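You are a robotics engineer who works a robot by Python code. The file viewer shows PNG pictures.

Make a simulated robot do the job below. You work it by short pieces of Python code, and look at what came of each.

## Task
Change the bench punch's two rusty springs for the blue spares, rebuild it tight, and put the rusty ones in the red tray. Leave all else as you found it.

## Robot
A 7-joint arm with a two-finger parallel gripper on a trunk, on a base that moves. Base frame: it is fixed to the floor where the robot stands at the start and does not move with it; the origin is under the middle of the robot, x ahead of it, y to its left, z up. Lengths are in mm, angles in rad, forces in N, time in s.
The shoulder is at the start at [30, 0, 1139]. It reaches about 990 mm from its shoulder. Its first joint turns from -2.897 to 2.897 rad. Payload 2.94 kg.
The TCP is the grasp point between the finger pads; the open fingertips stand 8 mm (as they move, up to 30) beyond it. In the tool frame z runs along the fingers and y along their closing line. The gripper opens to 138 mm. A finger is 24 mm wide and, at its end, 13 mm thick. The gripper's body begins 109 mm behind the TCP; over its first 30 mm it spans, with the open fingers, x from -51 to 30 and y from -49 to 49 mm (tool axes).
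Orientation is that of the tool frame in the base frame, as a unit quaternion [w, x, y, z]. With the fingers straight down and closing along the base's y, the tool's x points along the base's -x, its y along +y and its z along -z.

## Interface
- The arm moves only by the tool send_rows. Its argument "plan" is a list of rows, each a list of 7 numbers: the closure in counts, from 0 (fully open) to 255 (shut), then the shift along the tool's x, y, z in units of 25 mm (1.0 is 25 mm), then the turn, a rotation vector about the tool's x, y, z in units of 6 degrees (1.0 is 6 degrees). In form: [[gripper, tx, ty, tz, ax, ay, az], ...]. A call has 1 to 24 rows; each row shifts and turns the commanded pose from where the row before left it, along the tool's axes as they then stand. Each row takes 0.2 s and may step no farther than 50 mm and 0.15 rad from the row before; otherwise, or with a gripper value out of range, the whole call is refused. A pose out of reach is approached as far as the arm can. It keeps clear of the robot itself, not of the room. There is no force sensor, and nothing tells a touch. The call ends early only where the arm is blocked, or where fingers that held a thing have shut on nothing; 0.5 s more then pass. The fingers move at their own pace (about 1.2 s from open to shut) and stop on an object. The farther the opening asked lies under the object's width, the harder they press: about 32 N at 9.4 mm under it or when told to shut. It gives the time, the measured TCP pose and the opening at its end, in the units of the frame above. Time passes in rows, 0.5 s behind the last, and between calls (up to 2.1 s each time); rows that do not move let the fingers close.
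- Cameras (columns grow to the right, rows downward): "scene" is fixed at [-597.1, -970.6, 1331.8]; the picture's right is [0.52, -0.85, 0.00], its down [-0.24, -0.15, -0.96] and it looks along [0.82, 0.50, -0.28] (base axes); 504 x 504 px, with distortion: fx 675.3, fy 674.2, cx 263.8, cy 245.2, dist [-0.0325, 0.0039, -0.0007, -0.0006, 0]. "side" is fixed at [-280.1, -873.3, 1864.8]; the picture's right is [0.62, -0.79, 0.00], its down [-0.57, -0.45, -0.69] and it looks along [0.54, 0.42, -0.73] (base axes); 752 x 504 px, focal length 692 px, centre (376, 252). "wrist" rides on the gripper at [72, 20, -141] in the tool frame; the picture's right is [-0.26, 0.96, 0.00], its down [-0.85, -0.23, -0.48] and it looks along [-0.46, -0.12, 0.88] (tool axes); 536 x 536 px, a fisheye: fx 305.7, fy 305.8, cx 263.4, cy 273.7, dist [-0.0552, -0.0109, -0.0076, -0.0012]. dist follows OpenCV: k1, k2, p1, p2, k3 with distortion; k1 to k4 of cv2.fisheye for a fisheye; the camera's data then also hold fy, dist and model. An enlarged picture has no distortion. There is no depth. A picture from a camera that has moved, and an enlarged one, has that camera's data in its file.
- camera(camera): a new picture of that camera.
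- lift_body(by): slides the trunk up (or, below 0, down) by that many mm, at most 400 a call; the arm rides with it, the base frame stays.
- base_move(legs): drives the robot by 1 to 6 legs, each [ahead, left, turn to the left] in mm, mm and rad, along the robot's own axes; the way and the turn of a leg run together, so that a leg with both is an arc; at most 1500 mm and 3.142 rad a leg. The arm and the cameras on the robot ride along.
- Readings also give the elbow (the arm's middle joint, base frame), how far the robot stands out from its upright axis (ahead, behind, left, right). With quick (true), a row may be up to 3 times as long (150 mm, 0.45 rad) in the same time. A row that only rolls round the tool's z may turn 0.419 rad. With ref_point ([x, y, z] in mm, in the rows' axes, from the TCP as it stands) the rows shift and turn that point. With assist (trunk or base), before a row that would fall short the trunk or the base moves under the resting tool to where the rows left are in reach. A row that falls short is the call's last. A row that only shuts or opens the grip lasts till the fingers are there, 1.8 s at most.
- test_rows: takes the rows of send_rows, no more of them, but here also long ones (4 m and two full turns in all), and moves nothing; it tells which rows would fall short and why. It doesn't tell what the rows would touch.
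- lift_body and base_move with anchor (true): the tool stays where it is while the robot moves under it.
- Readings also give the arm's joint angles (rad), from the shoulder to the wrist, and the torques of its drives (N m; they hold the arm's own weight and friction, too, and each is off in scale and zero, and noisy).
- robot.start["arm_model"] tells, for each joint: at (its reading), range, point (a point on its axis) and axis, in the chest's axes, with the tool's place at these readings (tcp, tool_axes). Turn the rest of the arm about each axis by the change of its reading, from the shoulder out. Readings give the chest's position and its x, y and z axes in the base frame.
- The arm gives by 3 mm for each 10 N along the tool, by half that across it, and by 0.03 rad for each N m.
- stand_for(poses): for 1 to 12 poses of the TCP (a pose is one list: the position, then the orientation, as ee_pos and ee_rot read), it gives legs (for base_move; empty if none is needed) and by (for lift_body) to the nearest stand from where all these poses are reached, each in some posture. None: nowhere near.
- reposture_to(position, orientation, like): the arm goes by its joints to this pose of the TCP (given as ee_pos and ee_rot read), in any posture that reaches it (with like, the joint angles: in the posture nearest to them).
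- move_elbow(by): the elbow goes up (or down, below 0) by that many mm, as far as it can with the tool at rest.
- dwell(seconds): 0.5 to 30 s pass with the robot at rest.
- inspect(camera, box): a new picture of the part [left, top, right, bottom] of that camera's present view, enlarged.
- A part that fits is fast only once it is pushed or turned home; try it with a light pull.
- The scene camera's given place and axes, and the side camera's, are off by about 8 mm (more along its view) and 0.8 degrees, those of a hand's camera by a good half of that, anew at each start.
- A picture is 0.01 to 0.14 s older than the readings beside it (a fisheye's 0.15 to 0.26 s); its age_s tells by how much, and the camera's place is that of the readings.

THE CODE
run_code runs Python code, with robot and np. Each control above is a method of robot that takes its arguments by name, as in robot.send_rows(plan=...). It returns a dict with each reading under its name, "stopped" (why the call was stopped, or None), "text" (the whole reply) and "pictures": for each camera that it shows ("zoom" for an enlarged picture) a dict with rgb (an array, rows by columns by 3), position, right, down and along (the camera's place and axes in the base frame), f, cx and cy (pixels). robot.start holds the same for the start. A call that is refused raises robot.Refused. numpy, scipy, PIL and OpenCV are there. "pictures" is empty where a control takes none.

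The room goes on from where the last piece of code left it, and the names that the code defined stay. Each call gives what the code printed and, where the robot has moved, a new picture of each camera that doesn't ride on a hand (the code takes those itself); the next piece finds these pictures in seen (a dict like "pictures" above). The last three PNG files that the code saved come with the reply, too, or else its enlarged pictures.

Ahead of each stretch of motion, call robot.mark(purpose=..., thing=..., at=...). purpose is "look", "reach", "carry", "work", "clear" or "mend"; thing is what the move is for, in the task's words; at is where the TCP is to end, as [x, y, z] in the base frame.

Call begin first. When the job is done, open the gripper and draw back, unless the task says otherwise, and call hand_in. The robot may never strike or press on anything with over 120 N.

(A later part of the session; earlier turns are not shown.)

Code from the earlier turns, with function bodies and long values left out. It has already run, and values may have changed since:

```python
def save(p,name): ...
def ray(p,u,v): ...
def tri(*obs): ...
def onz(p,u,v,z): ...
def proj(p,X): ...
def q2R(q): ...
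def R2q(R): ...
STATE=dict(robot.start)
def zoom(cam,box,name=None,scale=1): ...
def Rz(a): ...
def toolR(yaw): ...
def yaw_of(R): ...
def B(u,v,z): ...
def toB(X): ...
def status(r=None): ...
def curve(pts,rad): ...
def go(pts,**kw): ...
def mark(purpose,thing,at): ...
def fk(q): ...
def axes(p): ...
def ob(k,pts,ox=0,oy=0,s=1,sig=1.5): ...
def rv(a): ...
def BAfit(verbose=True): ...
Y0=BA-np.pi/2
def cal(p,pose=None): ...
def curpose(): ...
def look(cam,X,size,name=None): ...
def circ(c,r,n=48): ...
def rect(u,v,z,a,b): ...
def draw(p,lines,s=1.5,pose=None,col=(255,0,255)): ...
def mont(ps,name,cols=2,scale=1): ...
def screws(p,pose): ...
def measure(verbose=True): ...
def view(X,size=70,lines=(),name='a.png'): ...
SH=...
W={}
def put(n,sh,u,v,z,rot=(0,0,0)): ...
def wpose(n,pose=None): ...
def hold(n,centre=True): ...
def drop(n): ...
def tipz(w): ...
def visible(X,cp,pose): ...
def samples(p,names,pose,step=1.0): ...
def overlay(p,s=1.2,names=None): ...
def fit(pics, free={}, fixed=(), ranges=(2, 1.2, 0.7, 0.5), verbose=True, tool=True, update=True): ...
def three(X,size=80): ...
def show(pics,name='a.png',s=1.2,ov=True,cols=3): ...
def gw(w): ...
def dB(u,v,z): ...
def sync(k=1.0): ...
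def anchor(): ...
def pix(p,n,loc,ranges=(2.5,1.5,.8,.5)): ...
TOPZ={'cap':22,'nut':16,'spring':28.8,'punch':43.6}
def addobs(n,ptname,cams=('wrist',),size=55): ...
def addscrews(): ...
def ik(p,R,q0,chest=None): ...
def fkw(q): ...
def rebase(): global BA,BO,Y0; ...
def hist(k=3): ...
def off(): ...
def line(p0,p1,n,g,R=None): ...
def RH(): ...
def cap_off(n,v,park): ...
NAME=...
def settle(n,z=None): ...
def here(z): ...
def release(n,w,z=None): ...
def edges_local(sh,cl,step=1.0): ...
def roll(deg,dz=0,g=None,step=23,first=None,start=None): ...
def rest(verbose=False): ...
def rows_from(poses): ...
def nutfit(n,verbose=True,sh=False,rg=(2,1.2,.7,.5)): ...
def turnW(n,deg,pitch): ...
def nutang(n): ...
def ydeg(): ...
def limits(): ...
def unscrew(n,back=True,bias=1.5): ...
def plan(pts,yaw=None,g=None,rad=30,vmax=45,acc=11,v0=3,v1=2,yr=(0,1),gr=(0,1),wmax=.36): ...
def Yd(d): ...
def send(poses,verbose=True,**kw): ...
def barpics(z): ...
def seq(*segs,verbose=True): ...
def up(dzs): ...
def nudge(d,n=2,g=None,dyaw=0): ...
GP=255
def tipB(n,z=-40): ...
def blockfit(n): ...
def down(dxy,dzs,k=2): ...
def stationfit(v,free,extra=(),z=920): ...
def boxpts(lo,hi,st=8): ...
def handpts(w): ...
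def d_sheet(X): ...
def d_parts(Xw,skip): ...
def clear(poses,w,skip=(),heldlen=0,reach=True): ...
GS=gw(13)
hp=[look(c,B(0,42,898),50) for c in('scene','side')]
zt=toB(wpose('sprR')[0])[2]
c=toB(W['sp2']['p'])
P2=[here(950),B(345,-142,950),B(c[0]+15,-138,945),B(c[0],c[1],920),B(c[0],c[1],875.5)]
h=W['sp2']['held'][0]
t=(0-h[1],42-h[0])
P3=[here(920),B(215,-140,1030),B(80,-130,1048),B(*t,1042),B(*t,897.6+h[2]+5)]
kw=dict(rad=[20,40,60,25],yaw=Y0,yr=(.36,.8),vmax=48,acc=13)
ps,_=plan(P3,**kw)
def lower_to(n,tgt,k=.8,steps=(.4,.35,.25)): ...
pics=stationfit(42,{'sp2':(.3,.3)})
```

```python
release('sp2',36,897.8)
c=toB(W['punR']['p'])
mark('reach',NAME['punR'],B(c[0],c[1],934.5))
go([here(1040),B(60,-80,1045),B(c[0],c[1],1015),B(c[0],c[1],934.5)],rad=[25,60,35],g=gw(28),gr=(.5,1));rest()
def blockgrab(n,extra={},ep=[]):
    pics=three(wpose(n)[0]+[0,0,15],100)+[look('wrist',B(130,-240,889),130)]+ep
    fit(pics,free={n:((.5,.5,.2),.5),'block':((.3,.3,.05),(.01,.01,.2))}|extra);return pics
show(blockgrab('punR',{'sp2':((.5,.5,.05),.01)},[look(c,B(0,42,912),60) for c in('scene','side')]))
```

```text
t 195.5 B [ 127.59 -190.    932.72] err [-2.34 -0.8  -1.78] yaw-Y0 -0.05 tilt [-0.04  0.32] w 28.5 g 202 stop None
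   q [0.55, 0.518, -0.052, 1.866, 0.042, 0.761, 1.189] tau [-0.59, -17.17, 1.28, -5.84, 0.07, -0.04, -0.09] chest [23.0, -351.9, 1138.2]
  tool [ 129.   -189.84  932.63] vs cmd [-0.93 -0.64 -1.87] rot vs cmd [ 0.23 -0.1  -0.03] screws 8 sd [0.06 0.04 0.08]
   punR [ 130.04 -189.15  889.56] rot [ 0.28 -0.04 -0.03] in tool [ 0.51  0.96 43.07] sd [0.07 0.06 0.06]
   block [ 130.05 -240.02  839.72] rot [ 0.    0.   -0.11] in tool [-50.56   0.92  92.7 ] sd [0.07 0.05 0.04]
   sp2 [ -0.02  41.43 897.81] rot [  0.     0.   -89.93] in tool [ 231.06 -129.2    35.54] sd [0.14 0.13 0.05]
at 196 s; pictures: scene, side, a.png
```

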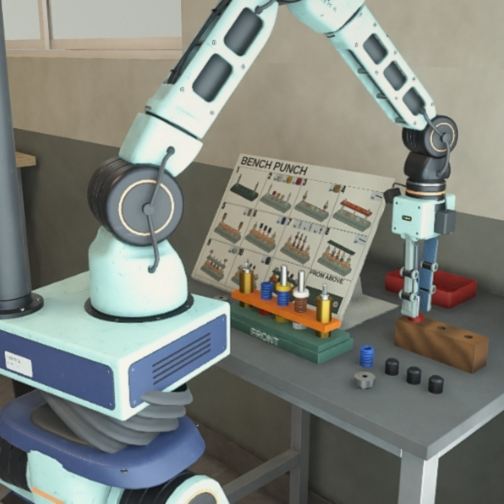

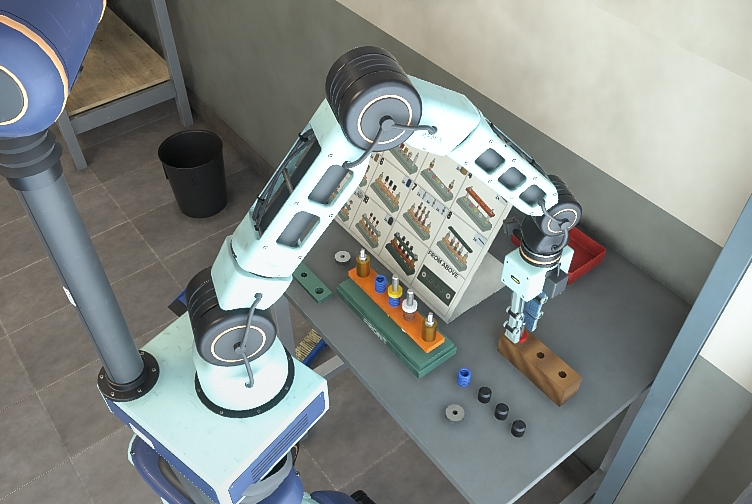

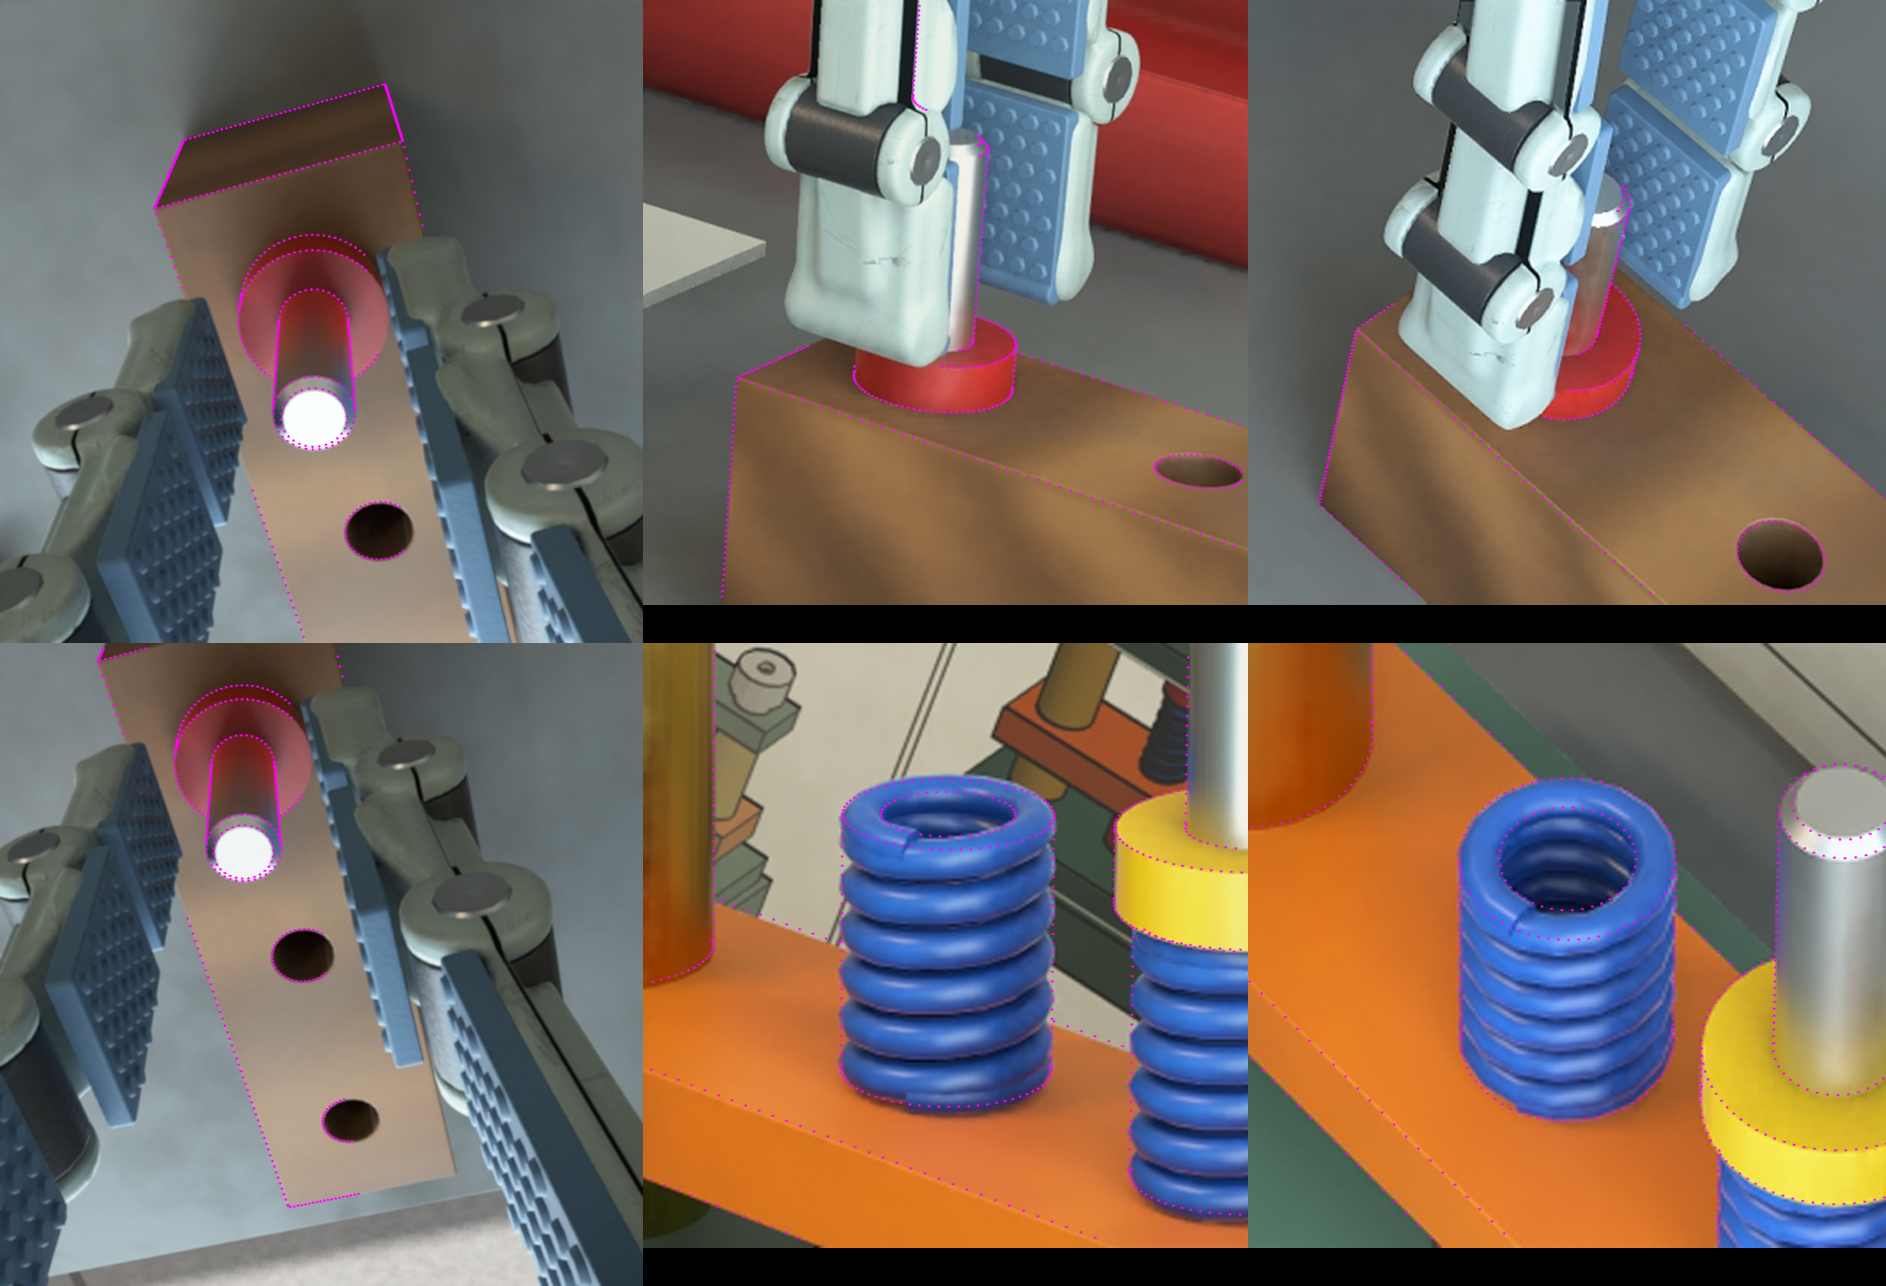

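```python
addscrews()
def punch_back(n,v,spr):
    sync(.6); e=toB(W[n]['p'])-toB(curpose()[0]); hold(n)
    mark('carry',NAME[n],B(0,v,972))
    seq(nudge((.7*e[0],0,0),1,GP),('grip',GP),up([3,6,9,11,12,12]),verbose=False); assert 9<STATE['gripper_width']<14
    h=W[n]['held'][0];t=(0,v-h[0])
    go([here(1060),B(75,-125,1100),B(*t,1095),B(*t,978.5+h[2])],rad=[30,60,25],v0=10);rest()
    pics=stationfit(v,{n:(.6,.5),spr:((.3,.3,.05),.01)},[look(c,B(0,v,985),90) for c in('scene','side','wrist')],935)
    print('tip',tipB(n));return pics
show(punch_back('punR',42,'sp2')[:3])
```

```text
t 202.1 B [  -0.65   42.37 1021.82] err [-0.65  0.88  0.25] yaw-Y0 -0.05 tilt [0.05 0.25] w 12.2 g 255 stop None
   q [0.194, 0.01, 0.171, 2.278, 0.002, 0.85, 1.791] tau [-1.22, -8.18, 1.66, -6.7, 0.01, -0.04, -0.07] chest [23.0, -351.8, 1138.2]
  tool [   0.39   41.72 1021.44] vs cmd [ 0.39  0.24 -0.13] rot vs cmd [ 0.19 -0.05  0.04] screws 8 sd [0.04 0.03 0.06]
   punR [  0.54  41.74 978.64] rot [ 0.07 -0.01  0.05] in tool [-0.12  0.11 42.8 ] sd [0.04 0.03 0.06]
   sp2 [ -0.06  41.46 897.82] rot [  0.    -0.   -89.93] in tool [ -0.67  -0.56 123.62] sd [0.07 0.05 0.05]
tip [  0.55  41.79 938.64]
at 203 s; pictures: scene, side, a.png
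```

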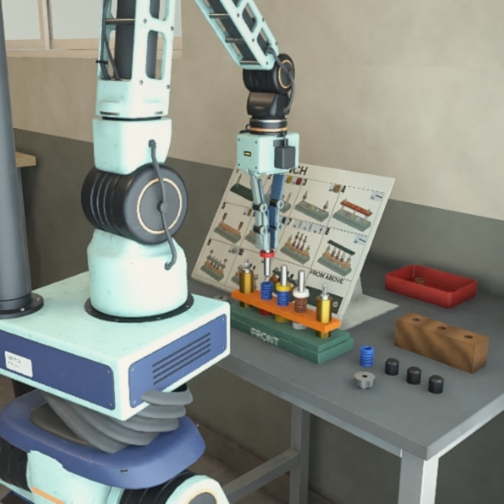

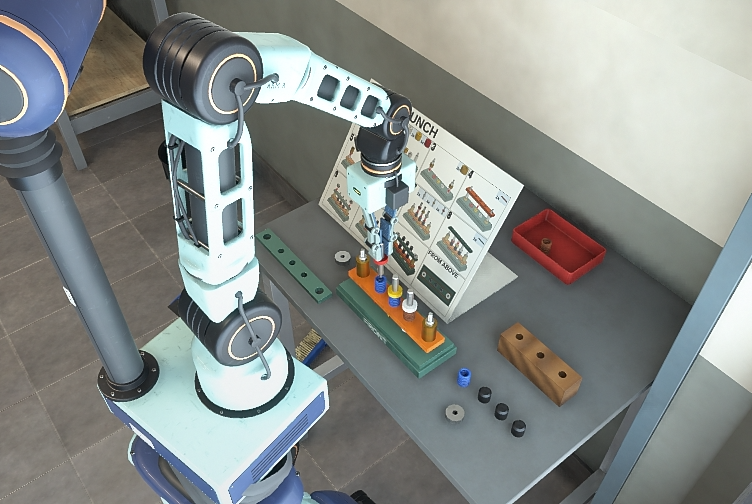

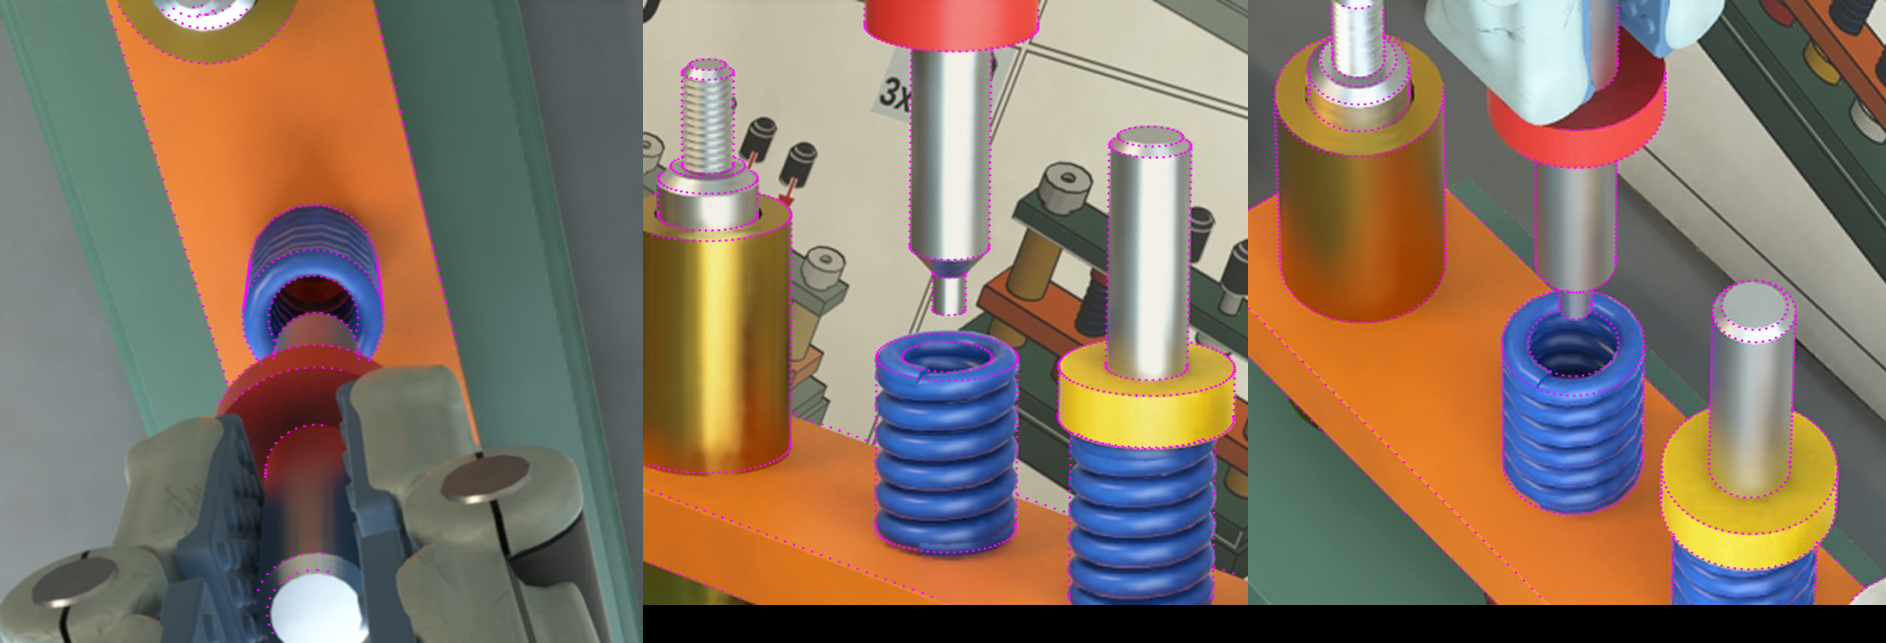

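```python
def punch_in(n,v,spr):
    t=tipB(n);s=toB(W[spr]['p']);e=(np.array([0,v])+s[:2])/2-t[:2];dz=toB(wpose(n)[0])[2]-938.5
    seq(down(.8*e,np.array([3,4,4,4,5,7,8,5])/40*dz));rest()
    pics=stationfit(v,{n:(.3,.3),spr:((.5,.5,.05),.3)},[],935)
    t=tipB(n);e=np.array([0,v])-t[:2];dz=toB(wpose(n)[0])[2]-927.4;print('tip',t,'dz',dz)
    if abs(dz-11)<2.5 and np.hypot(*e)<2:
        seq(down(.7*e,np.array([2,2,2,2.5,2.5])/11*dz));rest()
        pics=stationfit(v,{n:(.3,.3),spr:((.5,.5,.05),.3)},[],930)
    return pics
show(punch_in('punR',42,'sp2')[:3])
```

```text
t 204.6 B [ -1.19  40.79 981.32] err [-0.73 -0.65 -0.1 ] yaw-Y0 -0.05 tilt [-0.04  0.32] w 12.2 g 255 stop None
   q [0.188, 0.091, 0.168, 2.334, -0.017, 0.717, 1.806] tau [-0.76, -9.71, 1.24, -5.86, -0.06, -0.13, -0.03] chest [23.0, -351.8, 1138.2]
  tool [ -1.31  40.85 981.52] vs cmd [-0.85 -0.59  0.1 ] rot vs cmd [ 0.17 -0.02  0.03] screws 8 sd [0.04 0.03 0.06]
   punR [ -1.15  40.8  938.69] rot [ 0.04 -0.05  0.04] in tool [-0.17  0.14 42.83] sd [0.07 0.06 0.07]
   sp2 [ -0.29  41.3  897.83] rot [ -0.03  -0.04 -89.93] in tool [ 0.2   0.99 83.7 ] sd [0.13 0.1  0.05]
tip [ -1.12  40.83 898.69] dz 11.291464570089488
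t 206.3 B [  0.42  41.8  970.42] err [ 0.1  -0.45  0.29] yaw-Y0 -0.05 tilt [-0.04  0.32] w 12.2 g 255 stop None
   q [0.185, 0.12, 0.166, 2.337, -0.026, 0.684, 1.815] tau [-0.48, -9.39, 1.47, -5.91, -0.01, -0.06, -0.09] chest [22.8, -351.8, 1138.3]
  tool [  0.5   41.43 970.3 ] vs cmd [ 0.18 -0.83  0.16] rot vs cmd [0.2  0.04 0.  ] screws 8 sd [0.04 0.03 0.06]
   punR [  0.58  41.43 927.53] rot [ 0.09 -0.01  0.01] in tool [-0.15  0.12 42.77] sd [0.07 0.06 0.07]
   sp2 [  0.04  41.47 897.84] rot [ -0.09  -0.04 -89.93] in tool [-0.21 -0.41 72.46] sd [0.13 0.12 0.05]
at 207 s; pictures: scene, side, a.png
```

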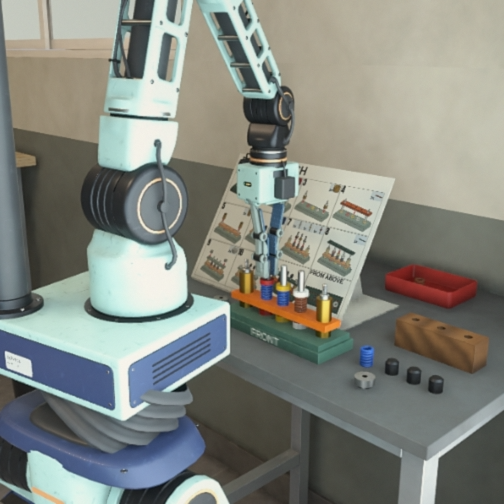

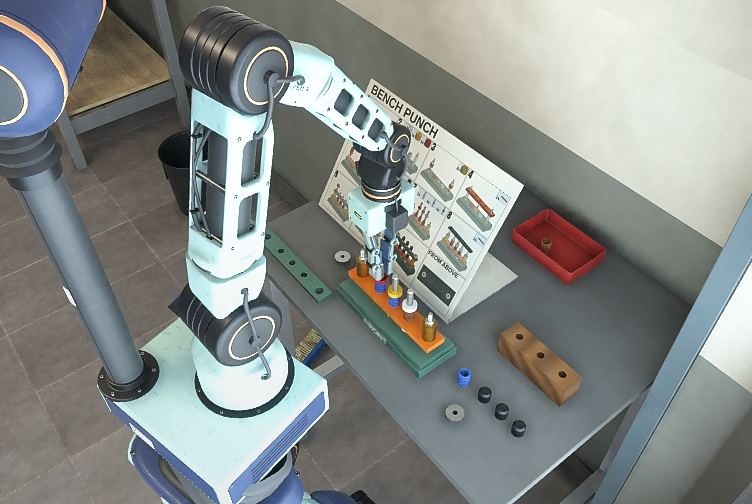

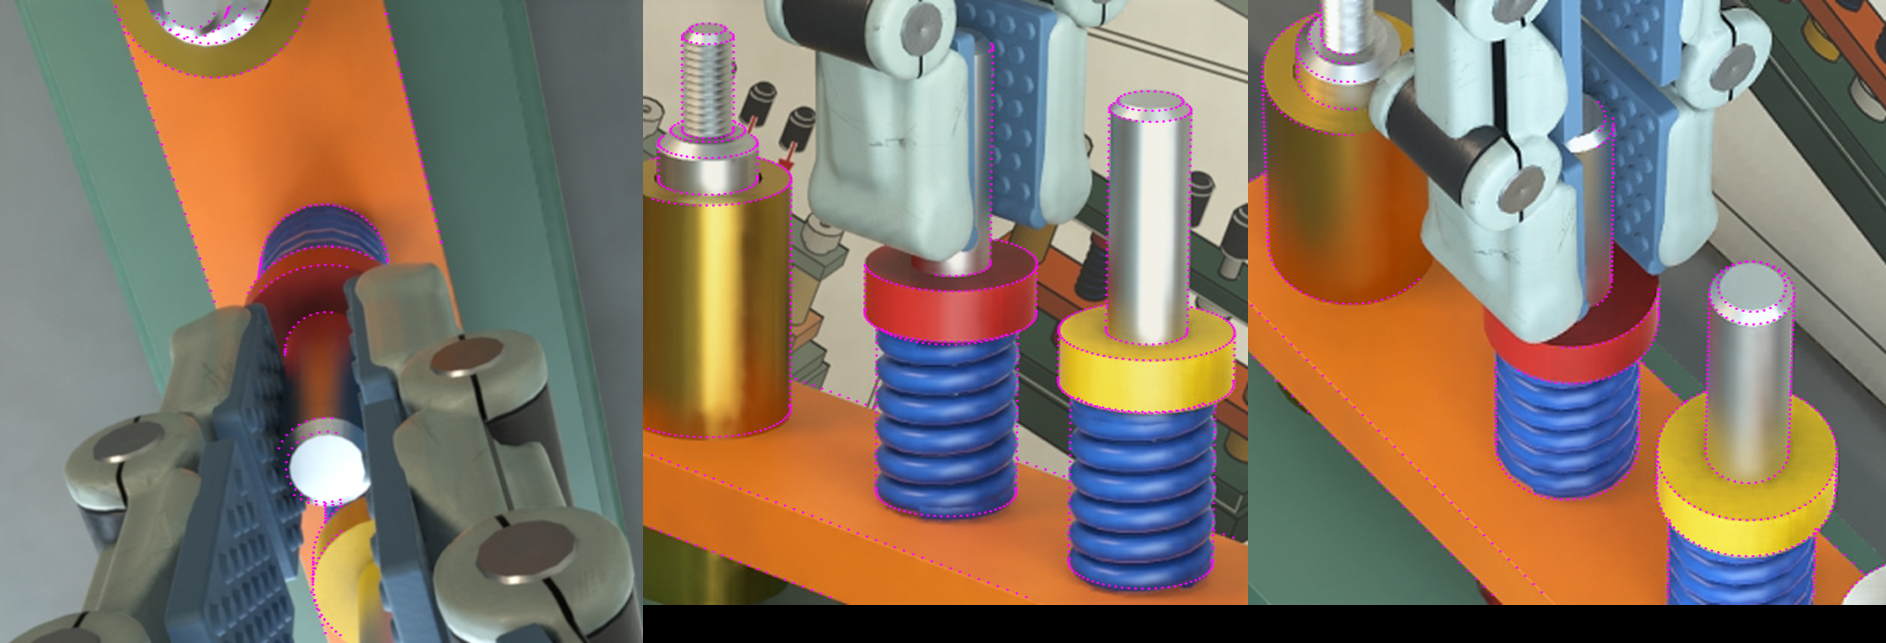

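```python
release('punR',32,927.5)
c=toB(W['punW']['p'])
mark('reach',NAME['punW'],B(c[0],c[1],972))
go([B(0,0,985),B(c[0],c[1],972)],rad=40);rest()
show(stationfit(-42,{'punW':((.5,.5,.2),.5),'punR':((.5,.5,.2),.5)},[look('scene',B(0,42,945),70)],945)[:3])
```

```text
t 209.0 B [ -0.48 -43.25 971.52] err [-0.4  -1.63 -0.48] yaw-Y0 0.11 tilt [0.03 0.41] w 31.9 g 195 stop None
   q [0.339, 0.098, 0.049, 2.361, 0.002, 0.682, 1.524] tau [-1.23, -9.32, 1.82, -5.72, -0.14, -0.09, -0.07] chest [22.9, -351.9, 1138.2]
  tool [ -0.2  -42.56 971.25] vs cmd [-0.12 -0.94 -0.75] rot vs cmd [0.18 0.05 0.01] screws 8 sd [0.03 0.04 0.07]
   punW [ -0.1  -41.77 927.53] rot [ 0.08  0.08 -0.  ] in tool [ 0.66  0.14 43.73] sd [0.05 0.06 0.05]
   punR [  0.66  41.67 927.45] rot [-0.18  0.14  0.01] in tool [84.09  0.91 44.07] sd [0.05 0.06 0.05]
at 210 s; pictures: scene, side, a.png
```

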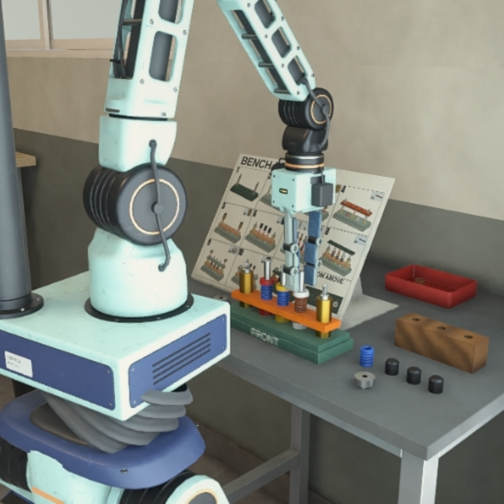

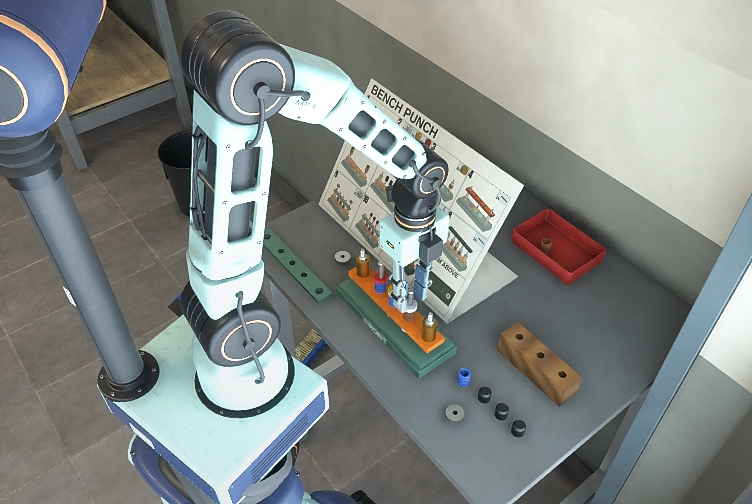

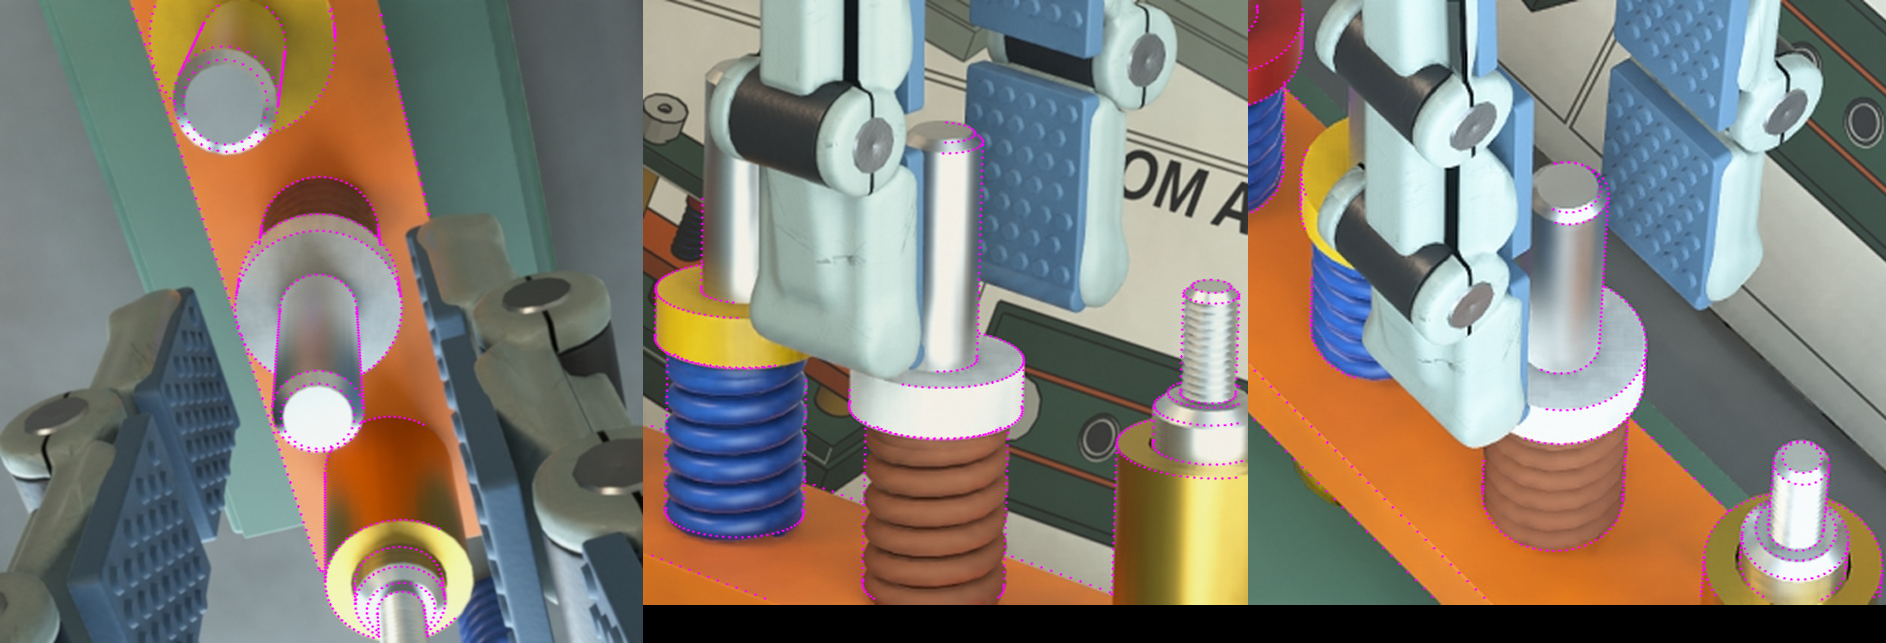

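```python
sync(.6);hold('punW')
mark('work',NAME['punW'],B(0,-42,1030))
seq(('grip',GP),up([2,3,4,5,6,7,8,8,8,6]));rest()
pics=stationfit(-42,{'punW':(.4,.4),'sprW':((.5,.5,1),.3)},[look(c,B(0,-42,990),90) for c in('scene','side','wrist')],935)
show(pics[:3],'b.png')
if abs(toB(W['sprW']['p'])[2]-897.8)<1:
    H1=toB(W['block']['p']+W['block']['R']@[0,50,49.6]);d=tipB('punW')-toB(curpose()[0]);t=H1[:2]-d[:2]
    mark('carry',NAME['punW'],B(*t,933.5))
    go([here(1075),B(*t,1060),B(*t,984)],rad=[25,45]);rest()
    show(blockfit('punW')[:3])
```

```text
t 212.5 B [  -0.38  -41.99 1029.52] err [-0.23  0.2   0.97] yaw-Y0 0.11 tilt [0.05 0.25] w 11.9 g 255 stop None
   q [0.333, -0.023, 0.045, 2.29, 0.007, 0.873, 1.524] tau [-1.15, -7.91, 1.78, -7.1, 0.01, 0.03, -0.05] chest [22.8, -351.8, 1138.2]
  tool [   0.43  -42.19 1028.29] vs cmd [ 0.58 -0.   -0.26] rot vs cmd [0.25 0.01 0.05] screws 8 sd [0.04 0.05 0.07]
   punW [  0.54 -41.57 984.5 ] rot [0.12 0.07 0.04] in tool [ 0.43  0.12 43.79] sd [0.05 0.05 0.07]
   sprW [  0.11 -41.5  897.94] rot [-0.01 -0.05 -0.  ] in tool [  0.11  -0.3  130.35] sd [0.09 0.11 0.14]
t 216.1 B [ 130.18 -192.56  983.72] err [ 0.1  -1.83 -0.28] yaw-Y0 0.11 tilt [-0.02  0.16] w 11.9 g 255 stop None
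   q [0.571, 0.435, -0.03, 1.826, 0.017, 0.881, 1.206] tau [-0.4, -16.77, 1.41, -6.78, 0.14, -0.11, -0.1] chest [23.4, -352.6, 1140.4]
  tool [ 129.69 -191.65  983.52] vs cmd [-0.39 -0.92 -0.48] rot vs cmd [ 0.11 -0.12 -0.05] screws 8 sd [0.04 0.03 0.07]
   punW [ 129.87 -191.19  939.54] rot [ 0.08  0.06 -0.06] in tool [ 0.38  0.09 43.99] sd [0.06 0.05 0.08]
  tip-hole [-0.31 -1.11 10.22]
at 217 s; pictures: scene, side, b.png, a.png
```

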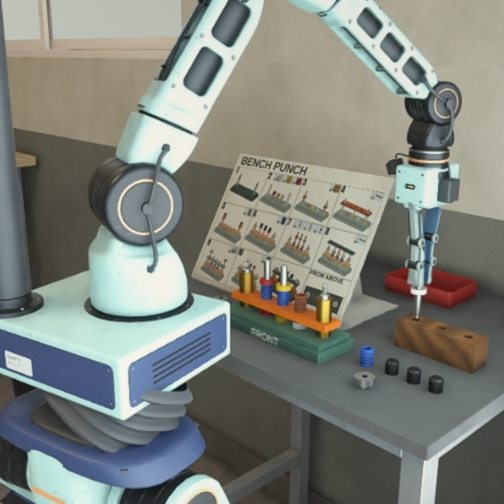

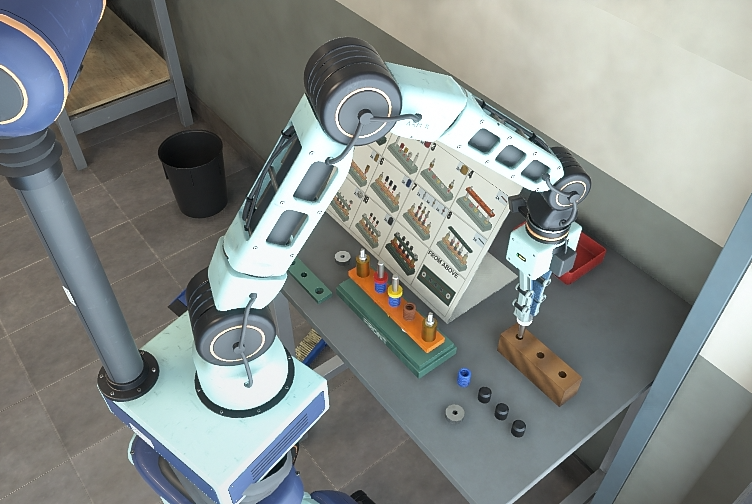

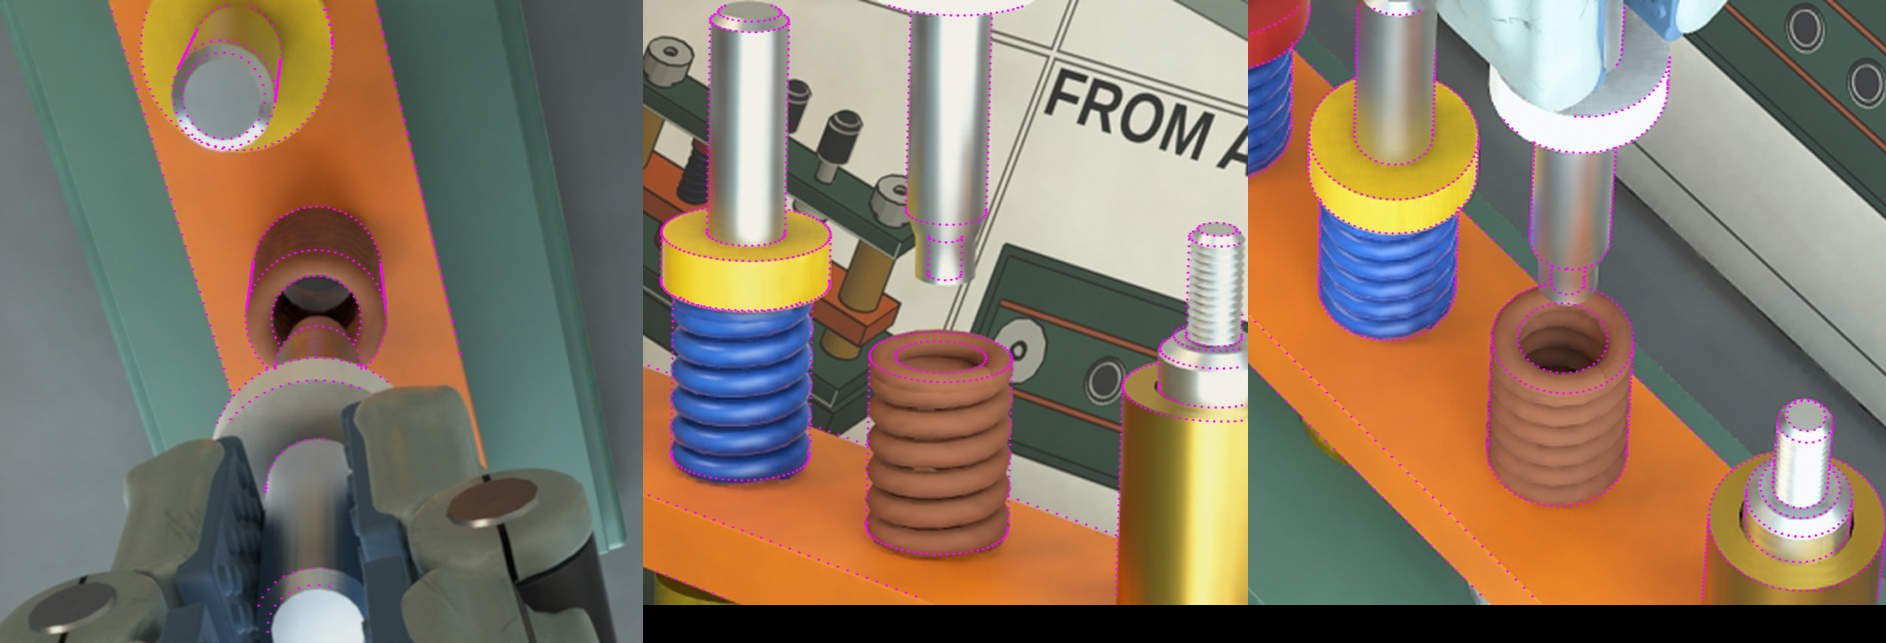

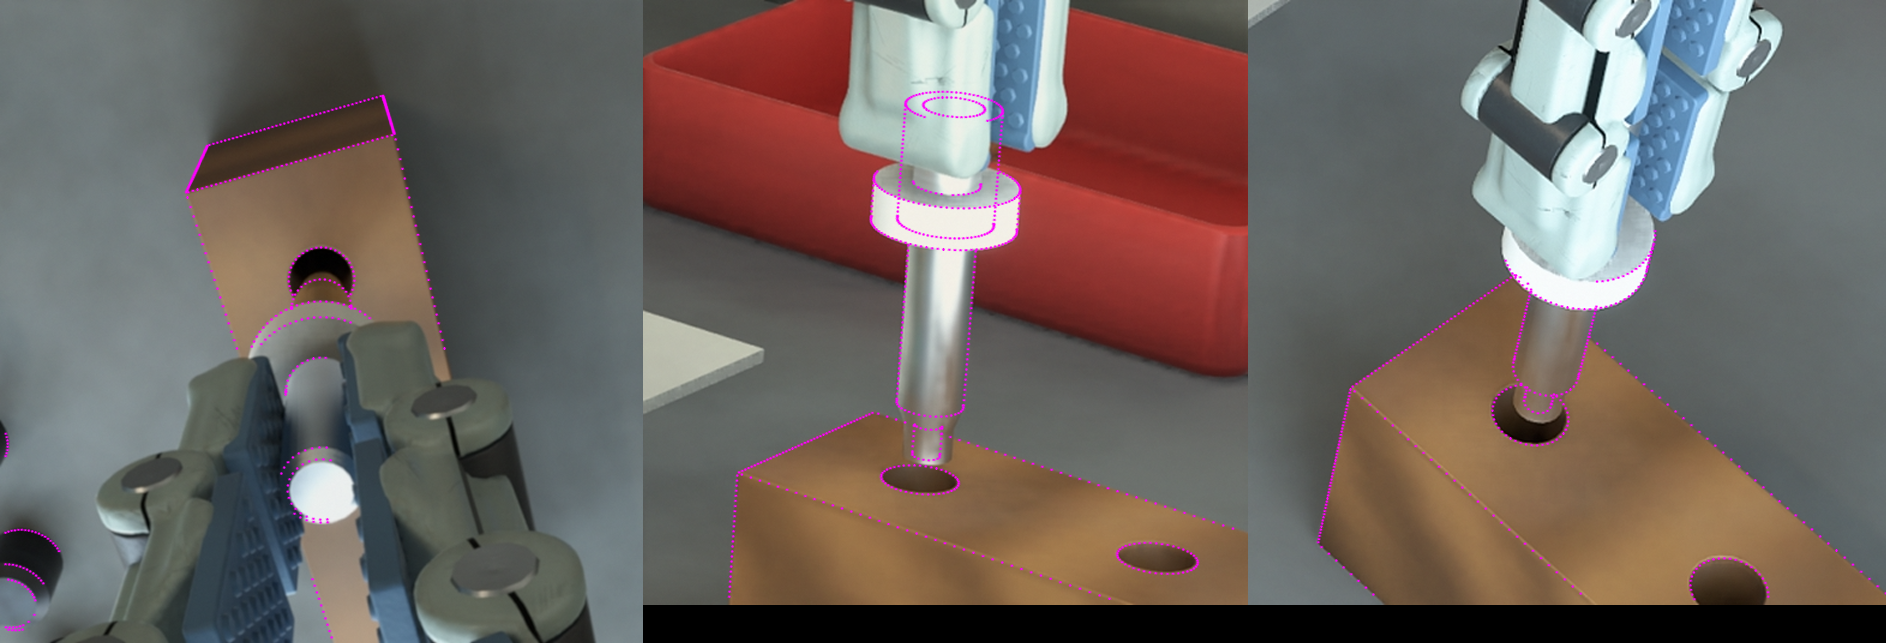

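```python
SH['punchW']=dict(prof=[(4.5,-45),(4.5,-39)]+SH['punch']['prof'][2:]);W['punW']['sh']='punchW';TOPZ['punchW']=43.6
seq(down((.6,.9),[3,4,5,6,8,9,8,4.5,2.3]));rest()
pics=blockfit('punW')
if toB(wpose('punW')[0])[2]<891:
    release('punW',34,889.5);sync(.6)
    c=toB(W['sprW']['p'])
    mark('reach',NAME['sprW'],B(c[0],c[1],934))
    go([here(1030),B(c[0],c[1],1040),B(c[0],c[1],934)],rad=[50,25]);rest()
    pics=stationfit(-42,{'sprW':((.5,.5,.2),.1),'punW':((.7,.7,.5),1)},[look(c,B(130,-190,905),80) for c in('scene','side')])
show(pics)
```

```text
t 218.7 B [ 130.63 -188.95  935.62] err [-0.05  0.88  1.42] yaw-Y0 0.11 tilt [-0.07 -0.09] w 11.9 g 255 stop None
   q [0.56, 0.517, -0.035, 1.861, 0.023, 0.764, 1.208] tau [-1.34, -16.56, 1.1, -6.68, 0.15, -0.2, -0.09] chest [23.3, -352.6, 1140.4]
  tool [ 130.6  -189.48  934.06] vs cmd [-0.08  0.35 -0.14] rot vs cmd [ 0.04  0.   -0.04] screws 8 sd [0.04 0.03 0.08]
   punW [ 130.77 -188.99  890.18] rot [ 0.13  0.25 -0.05] in tool [ 0.46  0.17 43.88] sd [0.08 0.06 0.09]
  tip-hole [  0.45   1.13 -39.14]
t 223.2 B [  0.2  -41.85 934.52] err [ 0.09 -0.34  0.52] yaw-Y0 0.11 tilt [-0.07 -0.09] w 34.9 g 191 stop None
   q [0.356, 0.192, 0.079, 2.393, -0.028, 0.559, 1.559] tau [-0.49, -10.37, 1.67, -4.83, 0.09, -0.07, -0.1] chest [23.6, -352.2, 1138.7]
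  tool [ -0.74 -41.42 934.61] vs cmd [-0.85  0.08  0.61] rot vs cmd [-0.    0.05  0.02] screws 8 sd [0.04 0.07 0.08]
   sprW [  0.08 -41.46 897.92] rot [-0.   -0.05 -0.  ] in tool [-0.04  0.85 36.69] sd [0.08 0.11 0.12]
   punW [ 130.72 -189.04  889.61] rot [-0.06  0.07 -0.05] in tool [-147.67  131.44   44.91] sd [0.11 0.08 0.09]
at 224 s; pictures: scene, side, a.png
```

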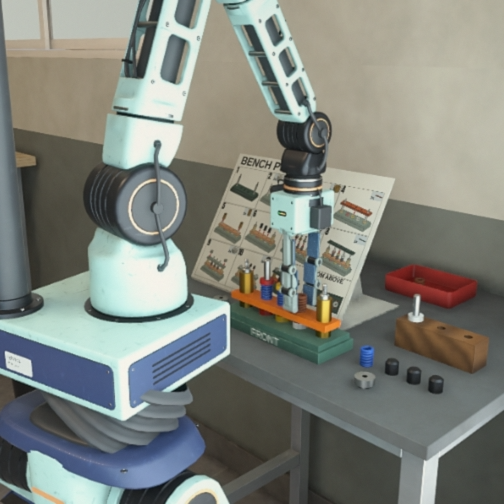

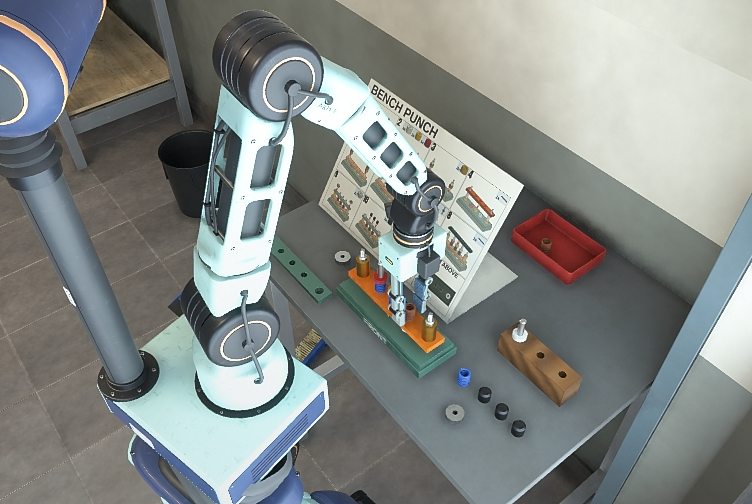

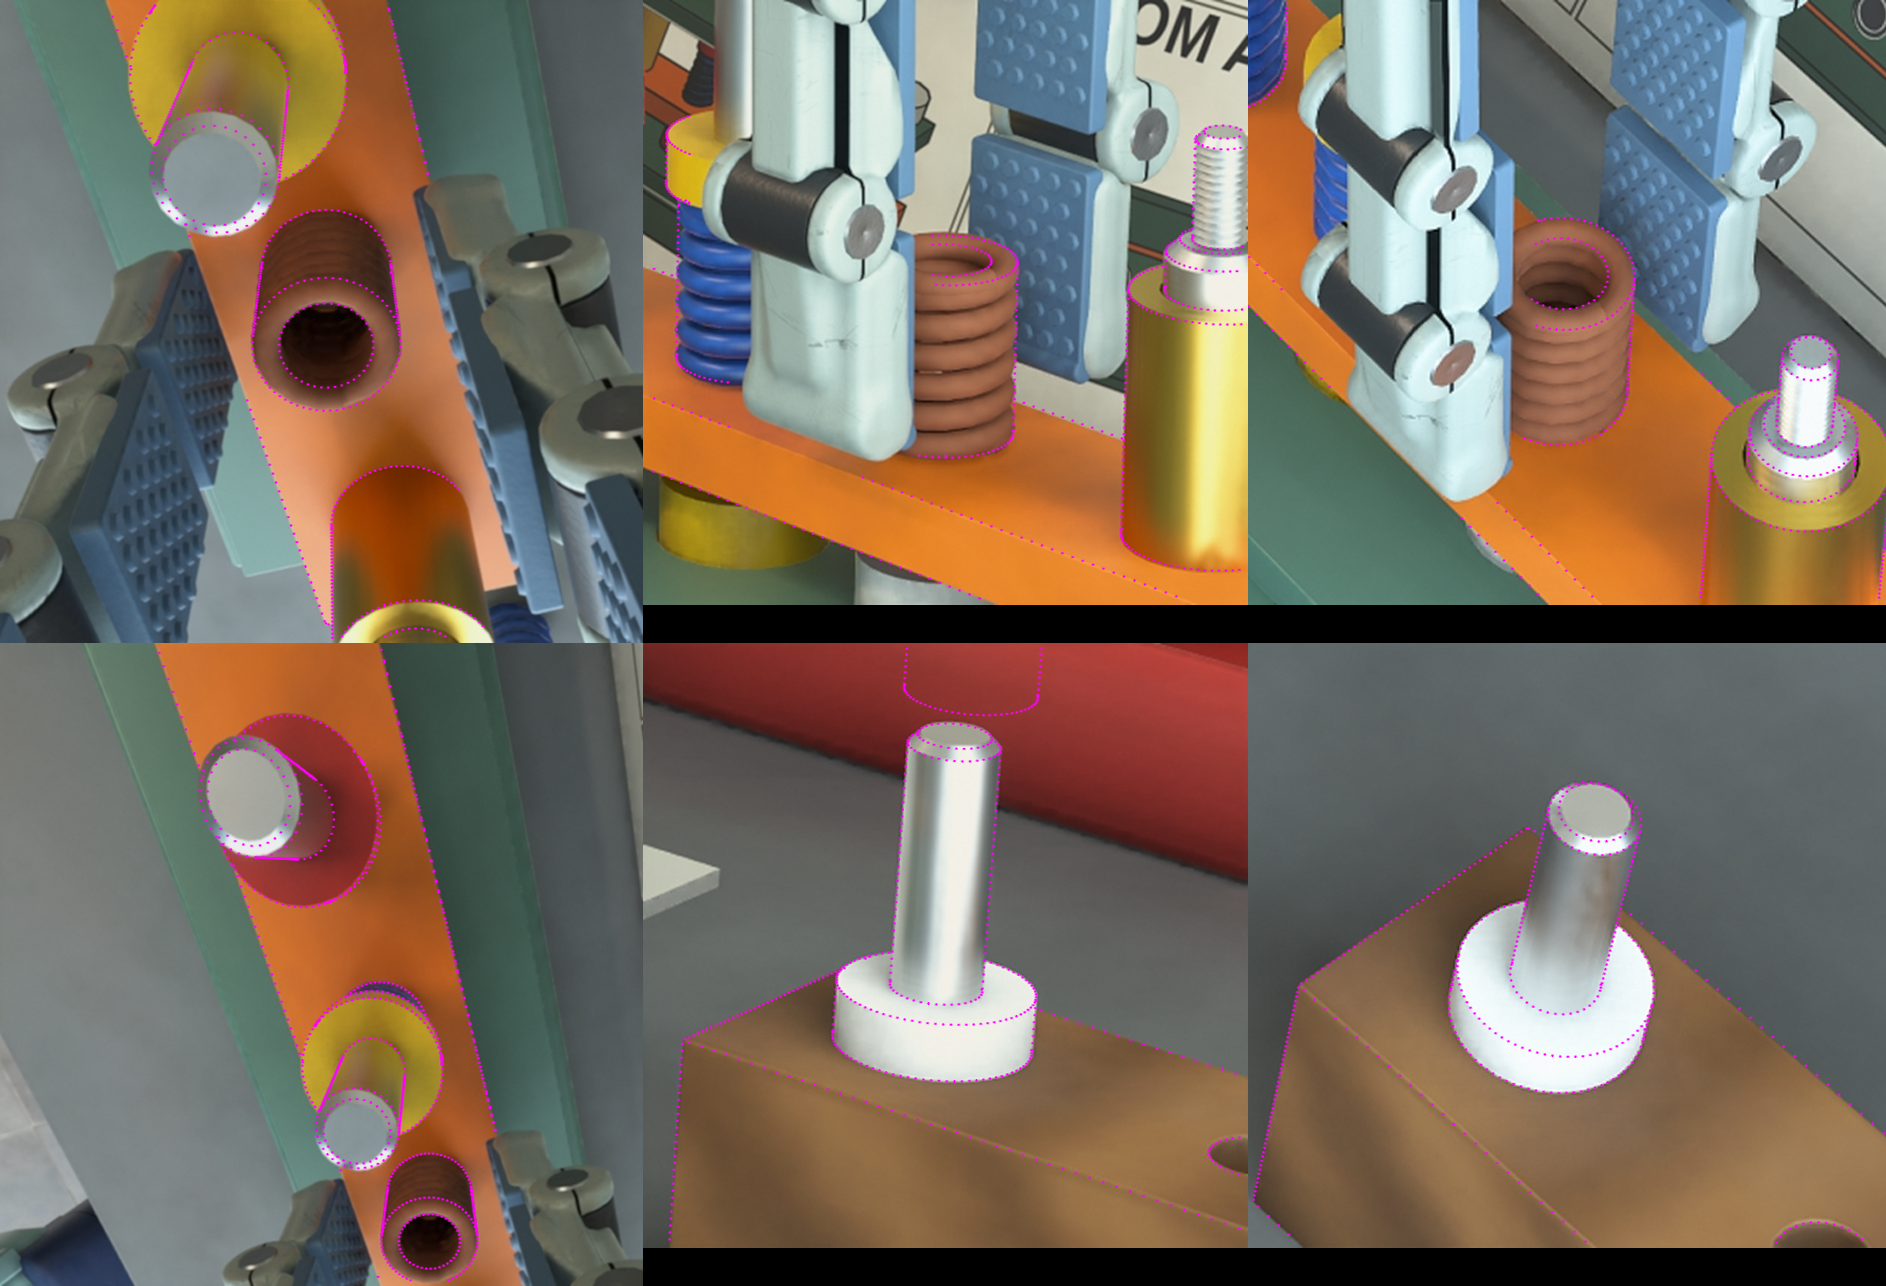

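```python
sync(.6);hold('sprW')
mark('carry',NAME['sprW'],B(358,-99,880.5))
seq(('grip',GS)); assert 18<STATE['gripper_width']<24
T2=[here(1035),B(130,-150,1045),B(330,-150,1015),B(358,-99,965),B(358,-99,886)]
kw=dict(rad=[25,70,70,30],yaw=Yd(90),yr=(.17,.65),vmax=48,acc=13)
ps,_=plan(T2,**kw);clear(ps,22,['sprW'],37)
go(T2,**kw);rest()
pics=three(B(358,-85,865),130)
fit(pics,free={'sprW':(.7,.5),'sprR':((.5,.5,.3),.01)})
show(pics)
```

```text
t 224.8 B [ -0.04 -41.7  934.92] err [ 0.36 -0.25  0.56] yaw-Y0 0.11 tilt [-0.07 -0.09] w 21.8 g 230 stop None
   q [0.356, 0.19, 0.079, 2.395, -0.026, 0.557, 1.559] tau [-0.96, -9.68, 1.35, -4.83, 0.04, 0.03, -0.14] chest [23.5, -352.1, 1138.7]
  rows 24 hand-sheet 16 arm-sheet 45 parts (9.0, 'orange') q end [ 0.38  1.14  0.08  0.82 -0.08  1.18 -0.07]
   every row is in reach
t 230.1 B [358.05 -99.81 887.32] err [ 0.05 -0.81  1.32] yaw-Y0 90.09 tilt [0. 0.] w 21.8 g 230 stop None
   q [0.421, 1.14, 0.178, 0.829, -0.173, 1.183, -0.035] tau [-0.97, -24.59, 2.39, -7.51, -0.04, -0.06, -0.07] chest [23.6, -352.9, 1138.1]
  tool [357.39 -99.62 885.52] vs cmd [-0.61 -0.62 -0.48] rot vs cmd [ 0.06 -0.04  0.02] screws 8 sd [0.16 0.12 0.09]
   sprW [357.38 -99.45 849.12] rot [ 0.13 -0.18 90.  ] in tool [ 0.04  0.14 36.4 ] sd [0.22 0.23 0.29]
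   sprR [358.41 -48.44 843.73] rot [ 0.01  0.   89.9 ] in tool [-1.01 51.14 41.84] sd [0.16 0.23 0.21]
at 231 s; pictures: scene, side, a.png
```

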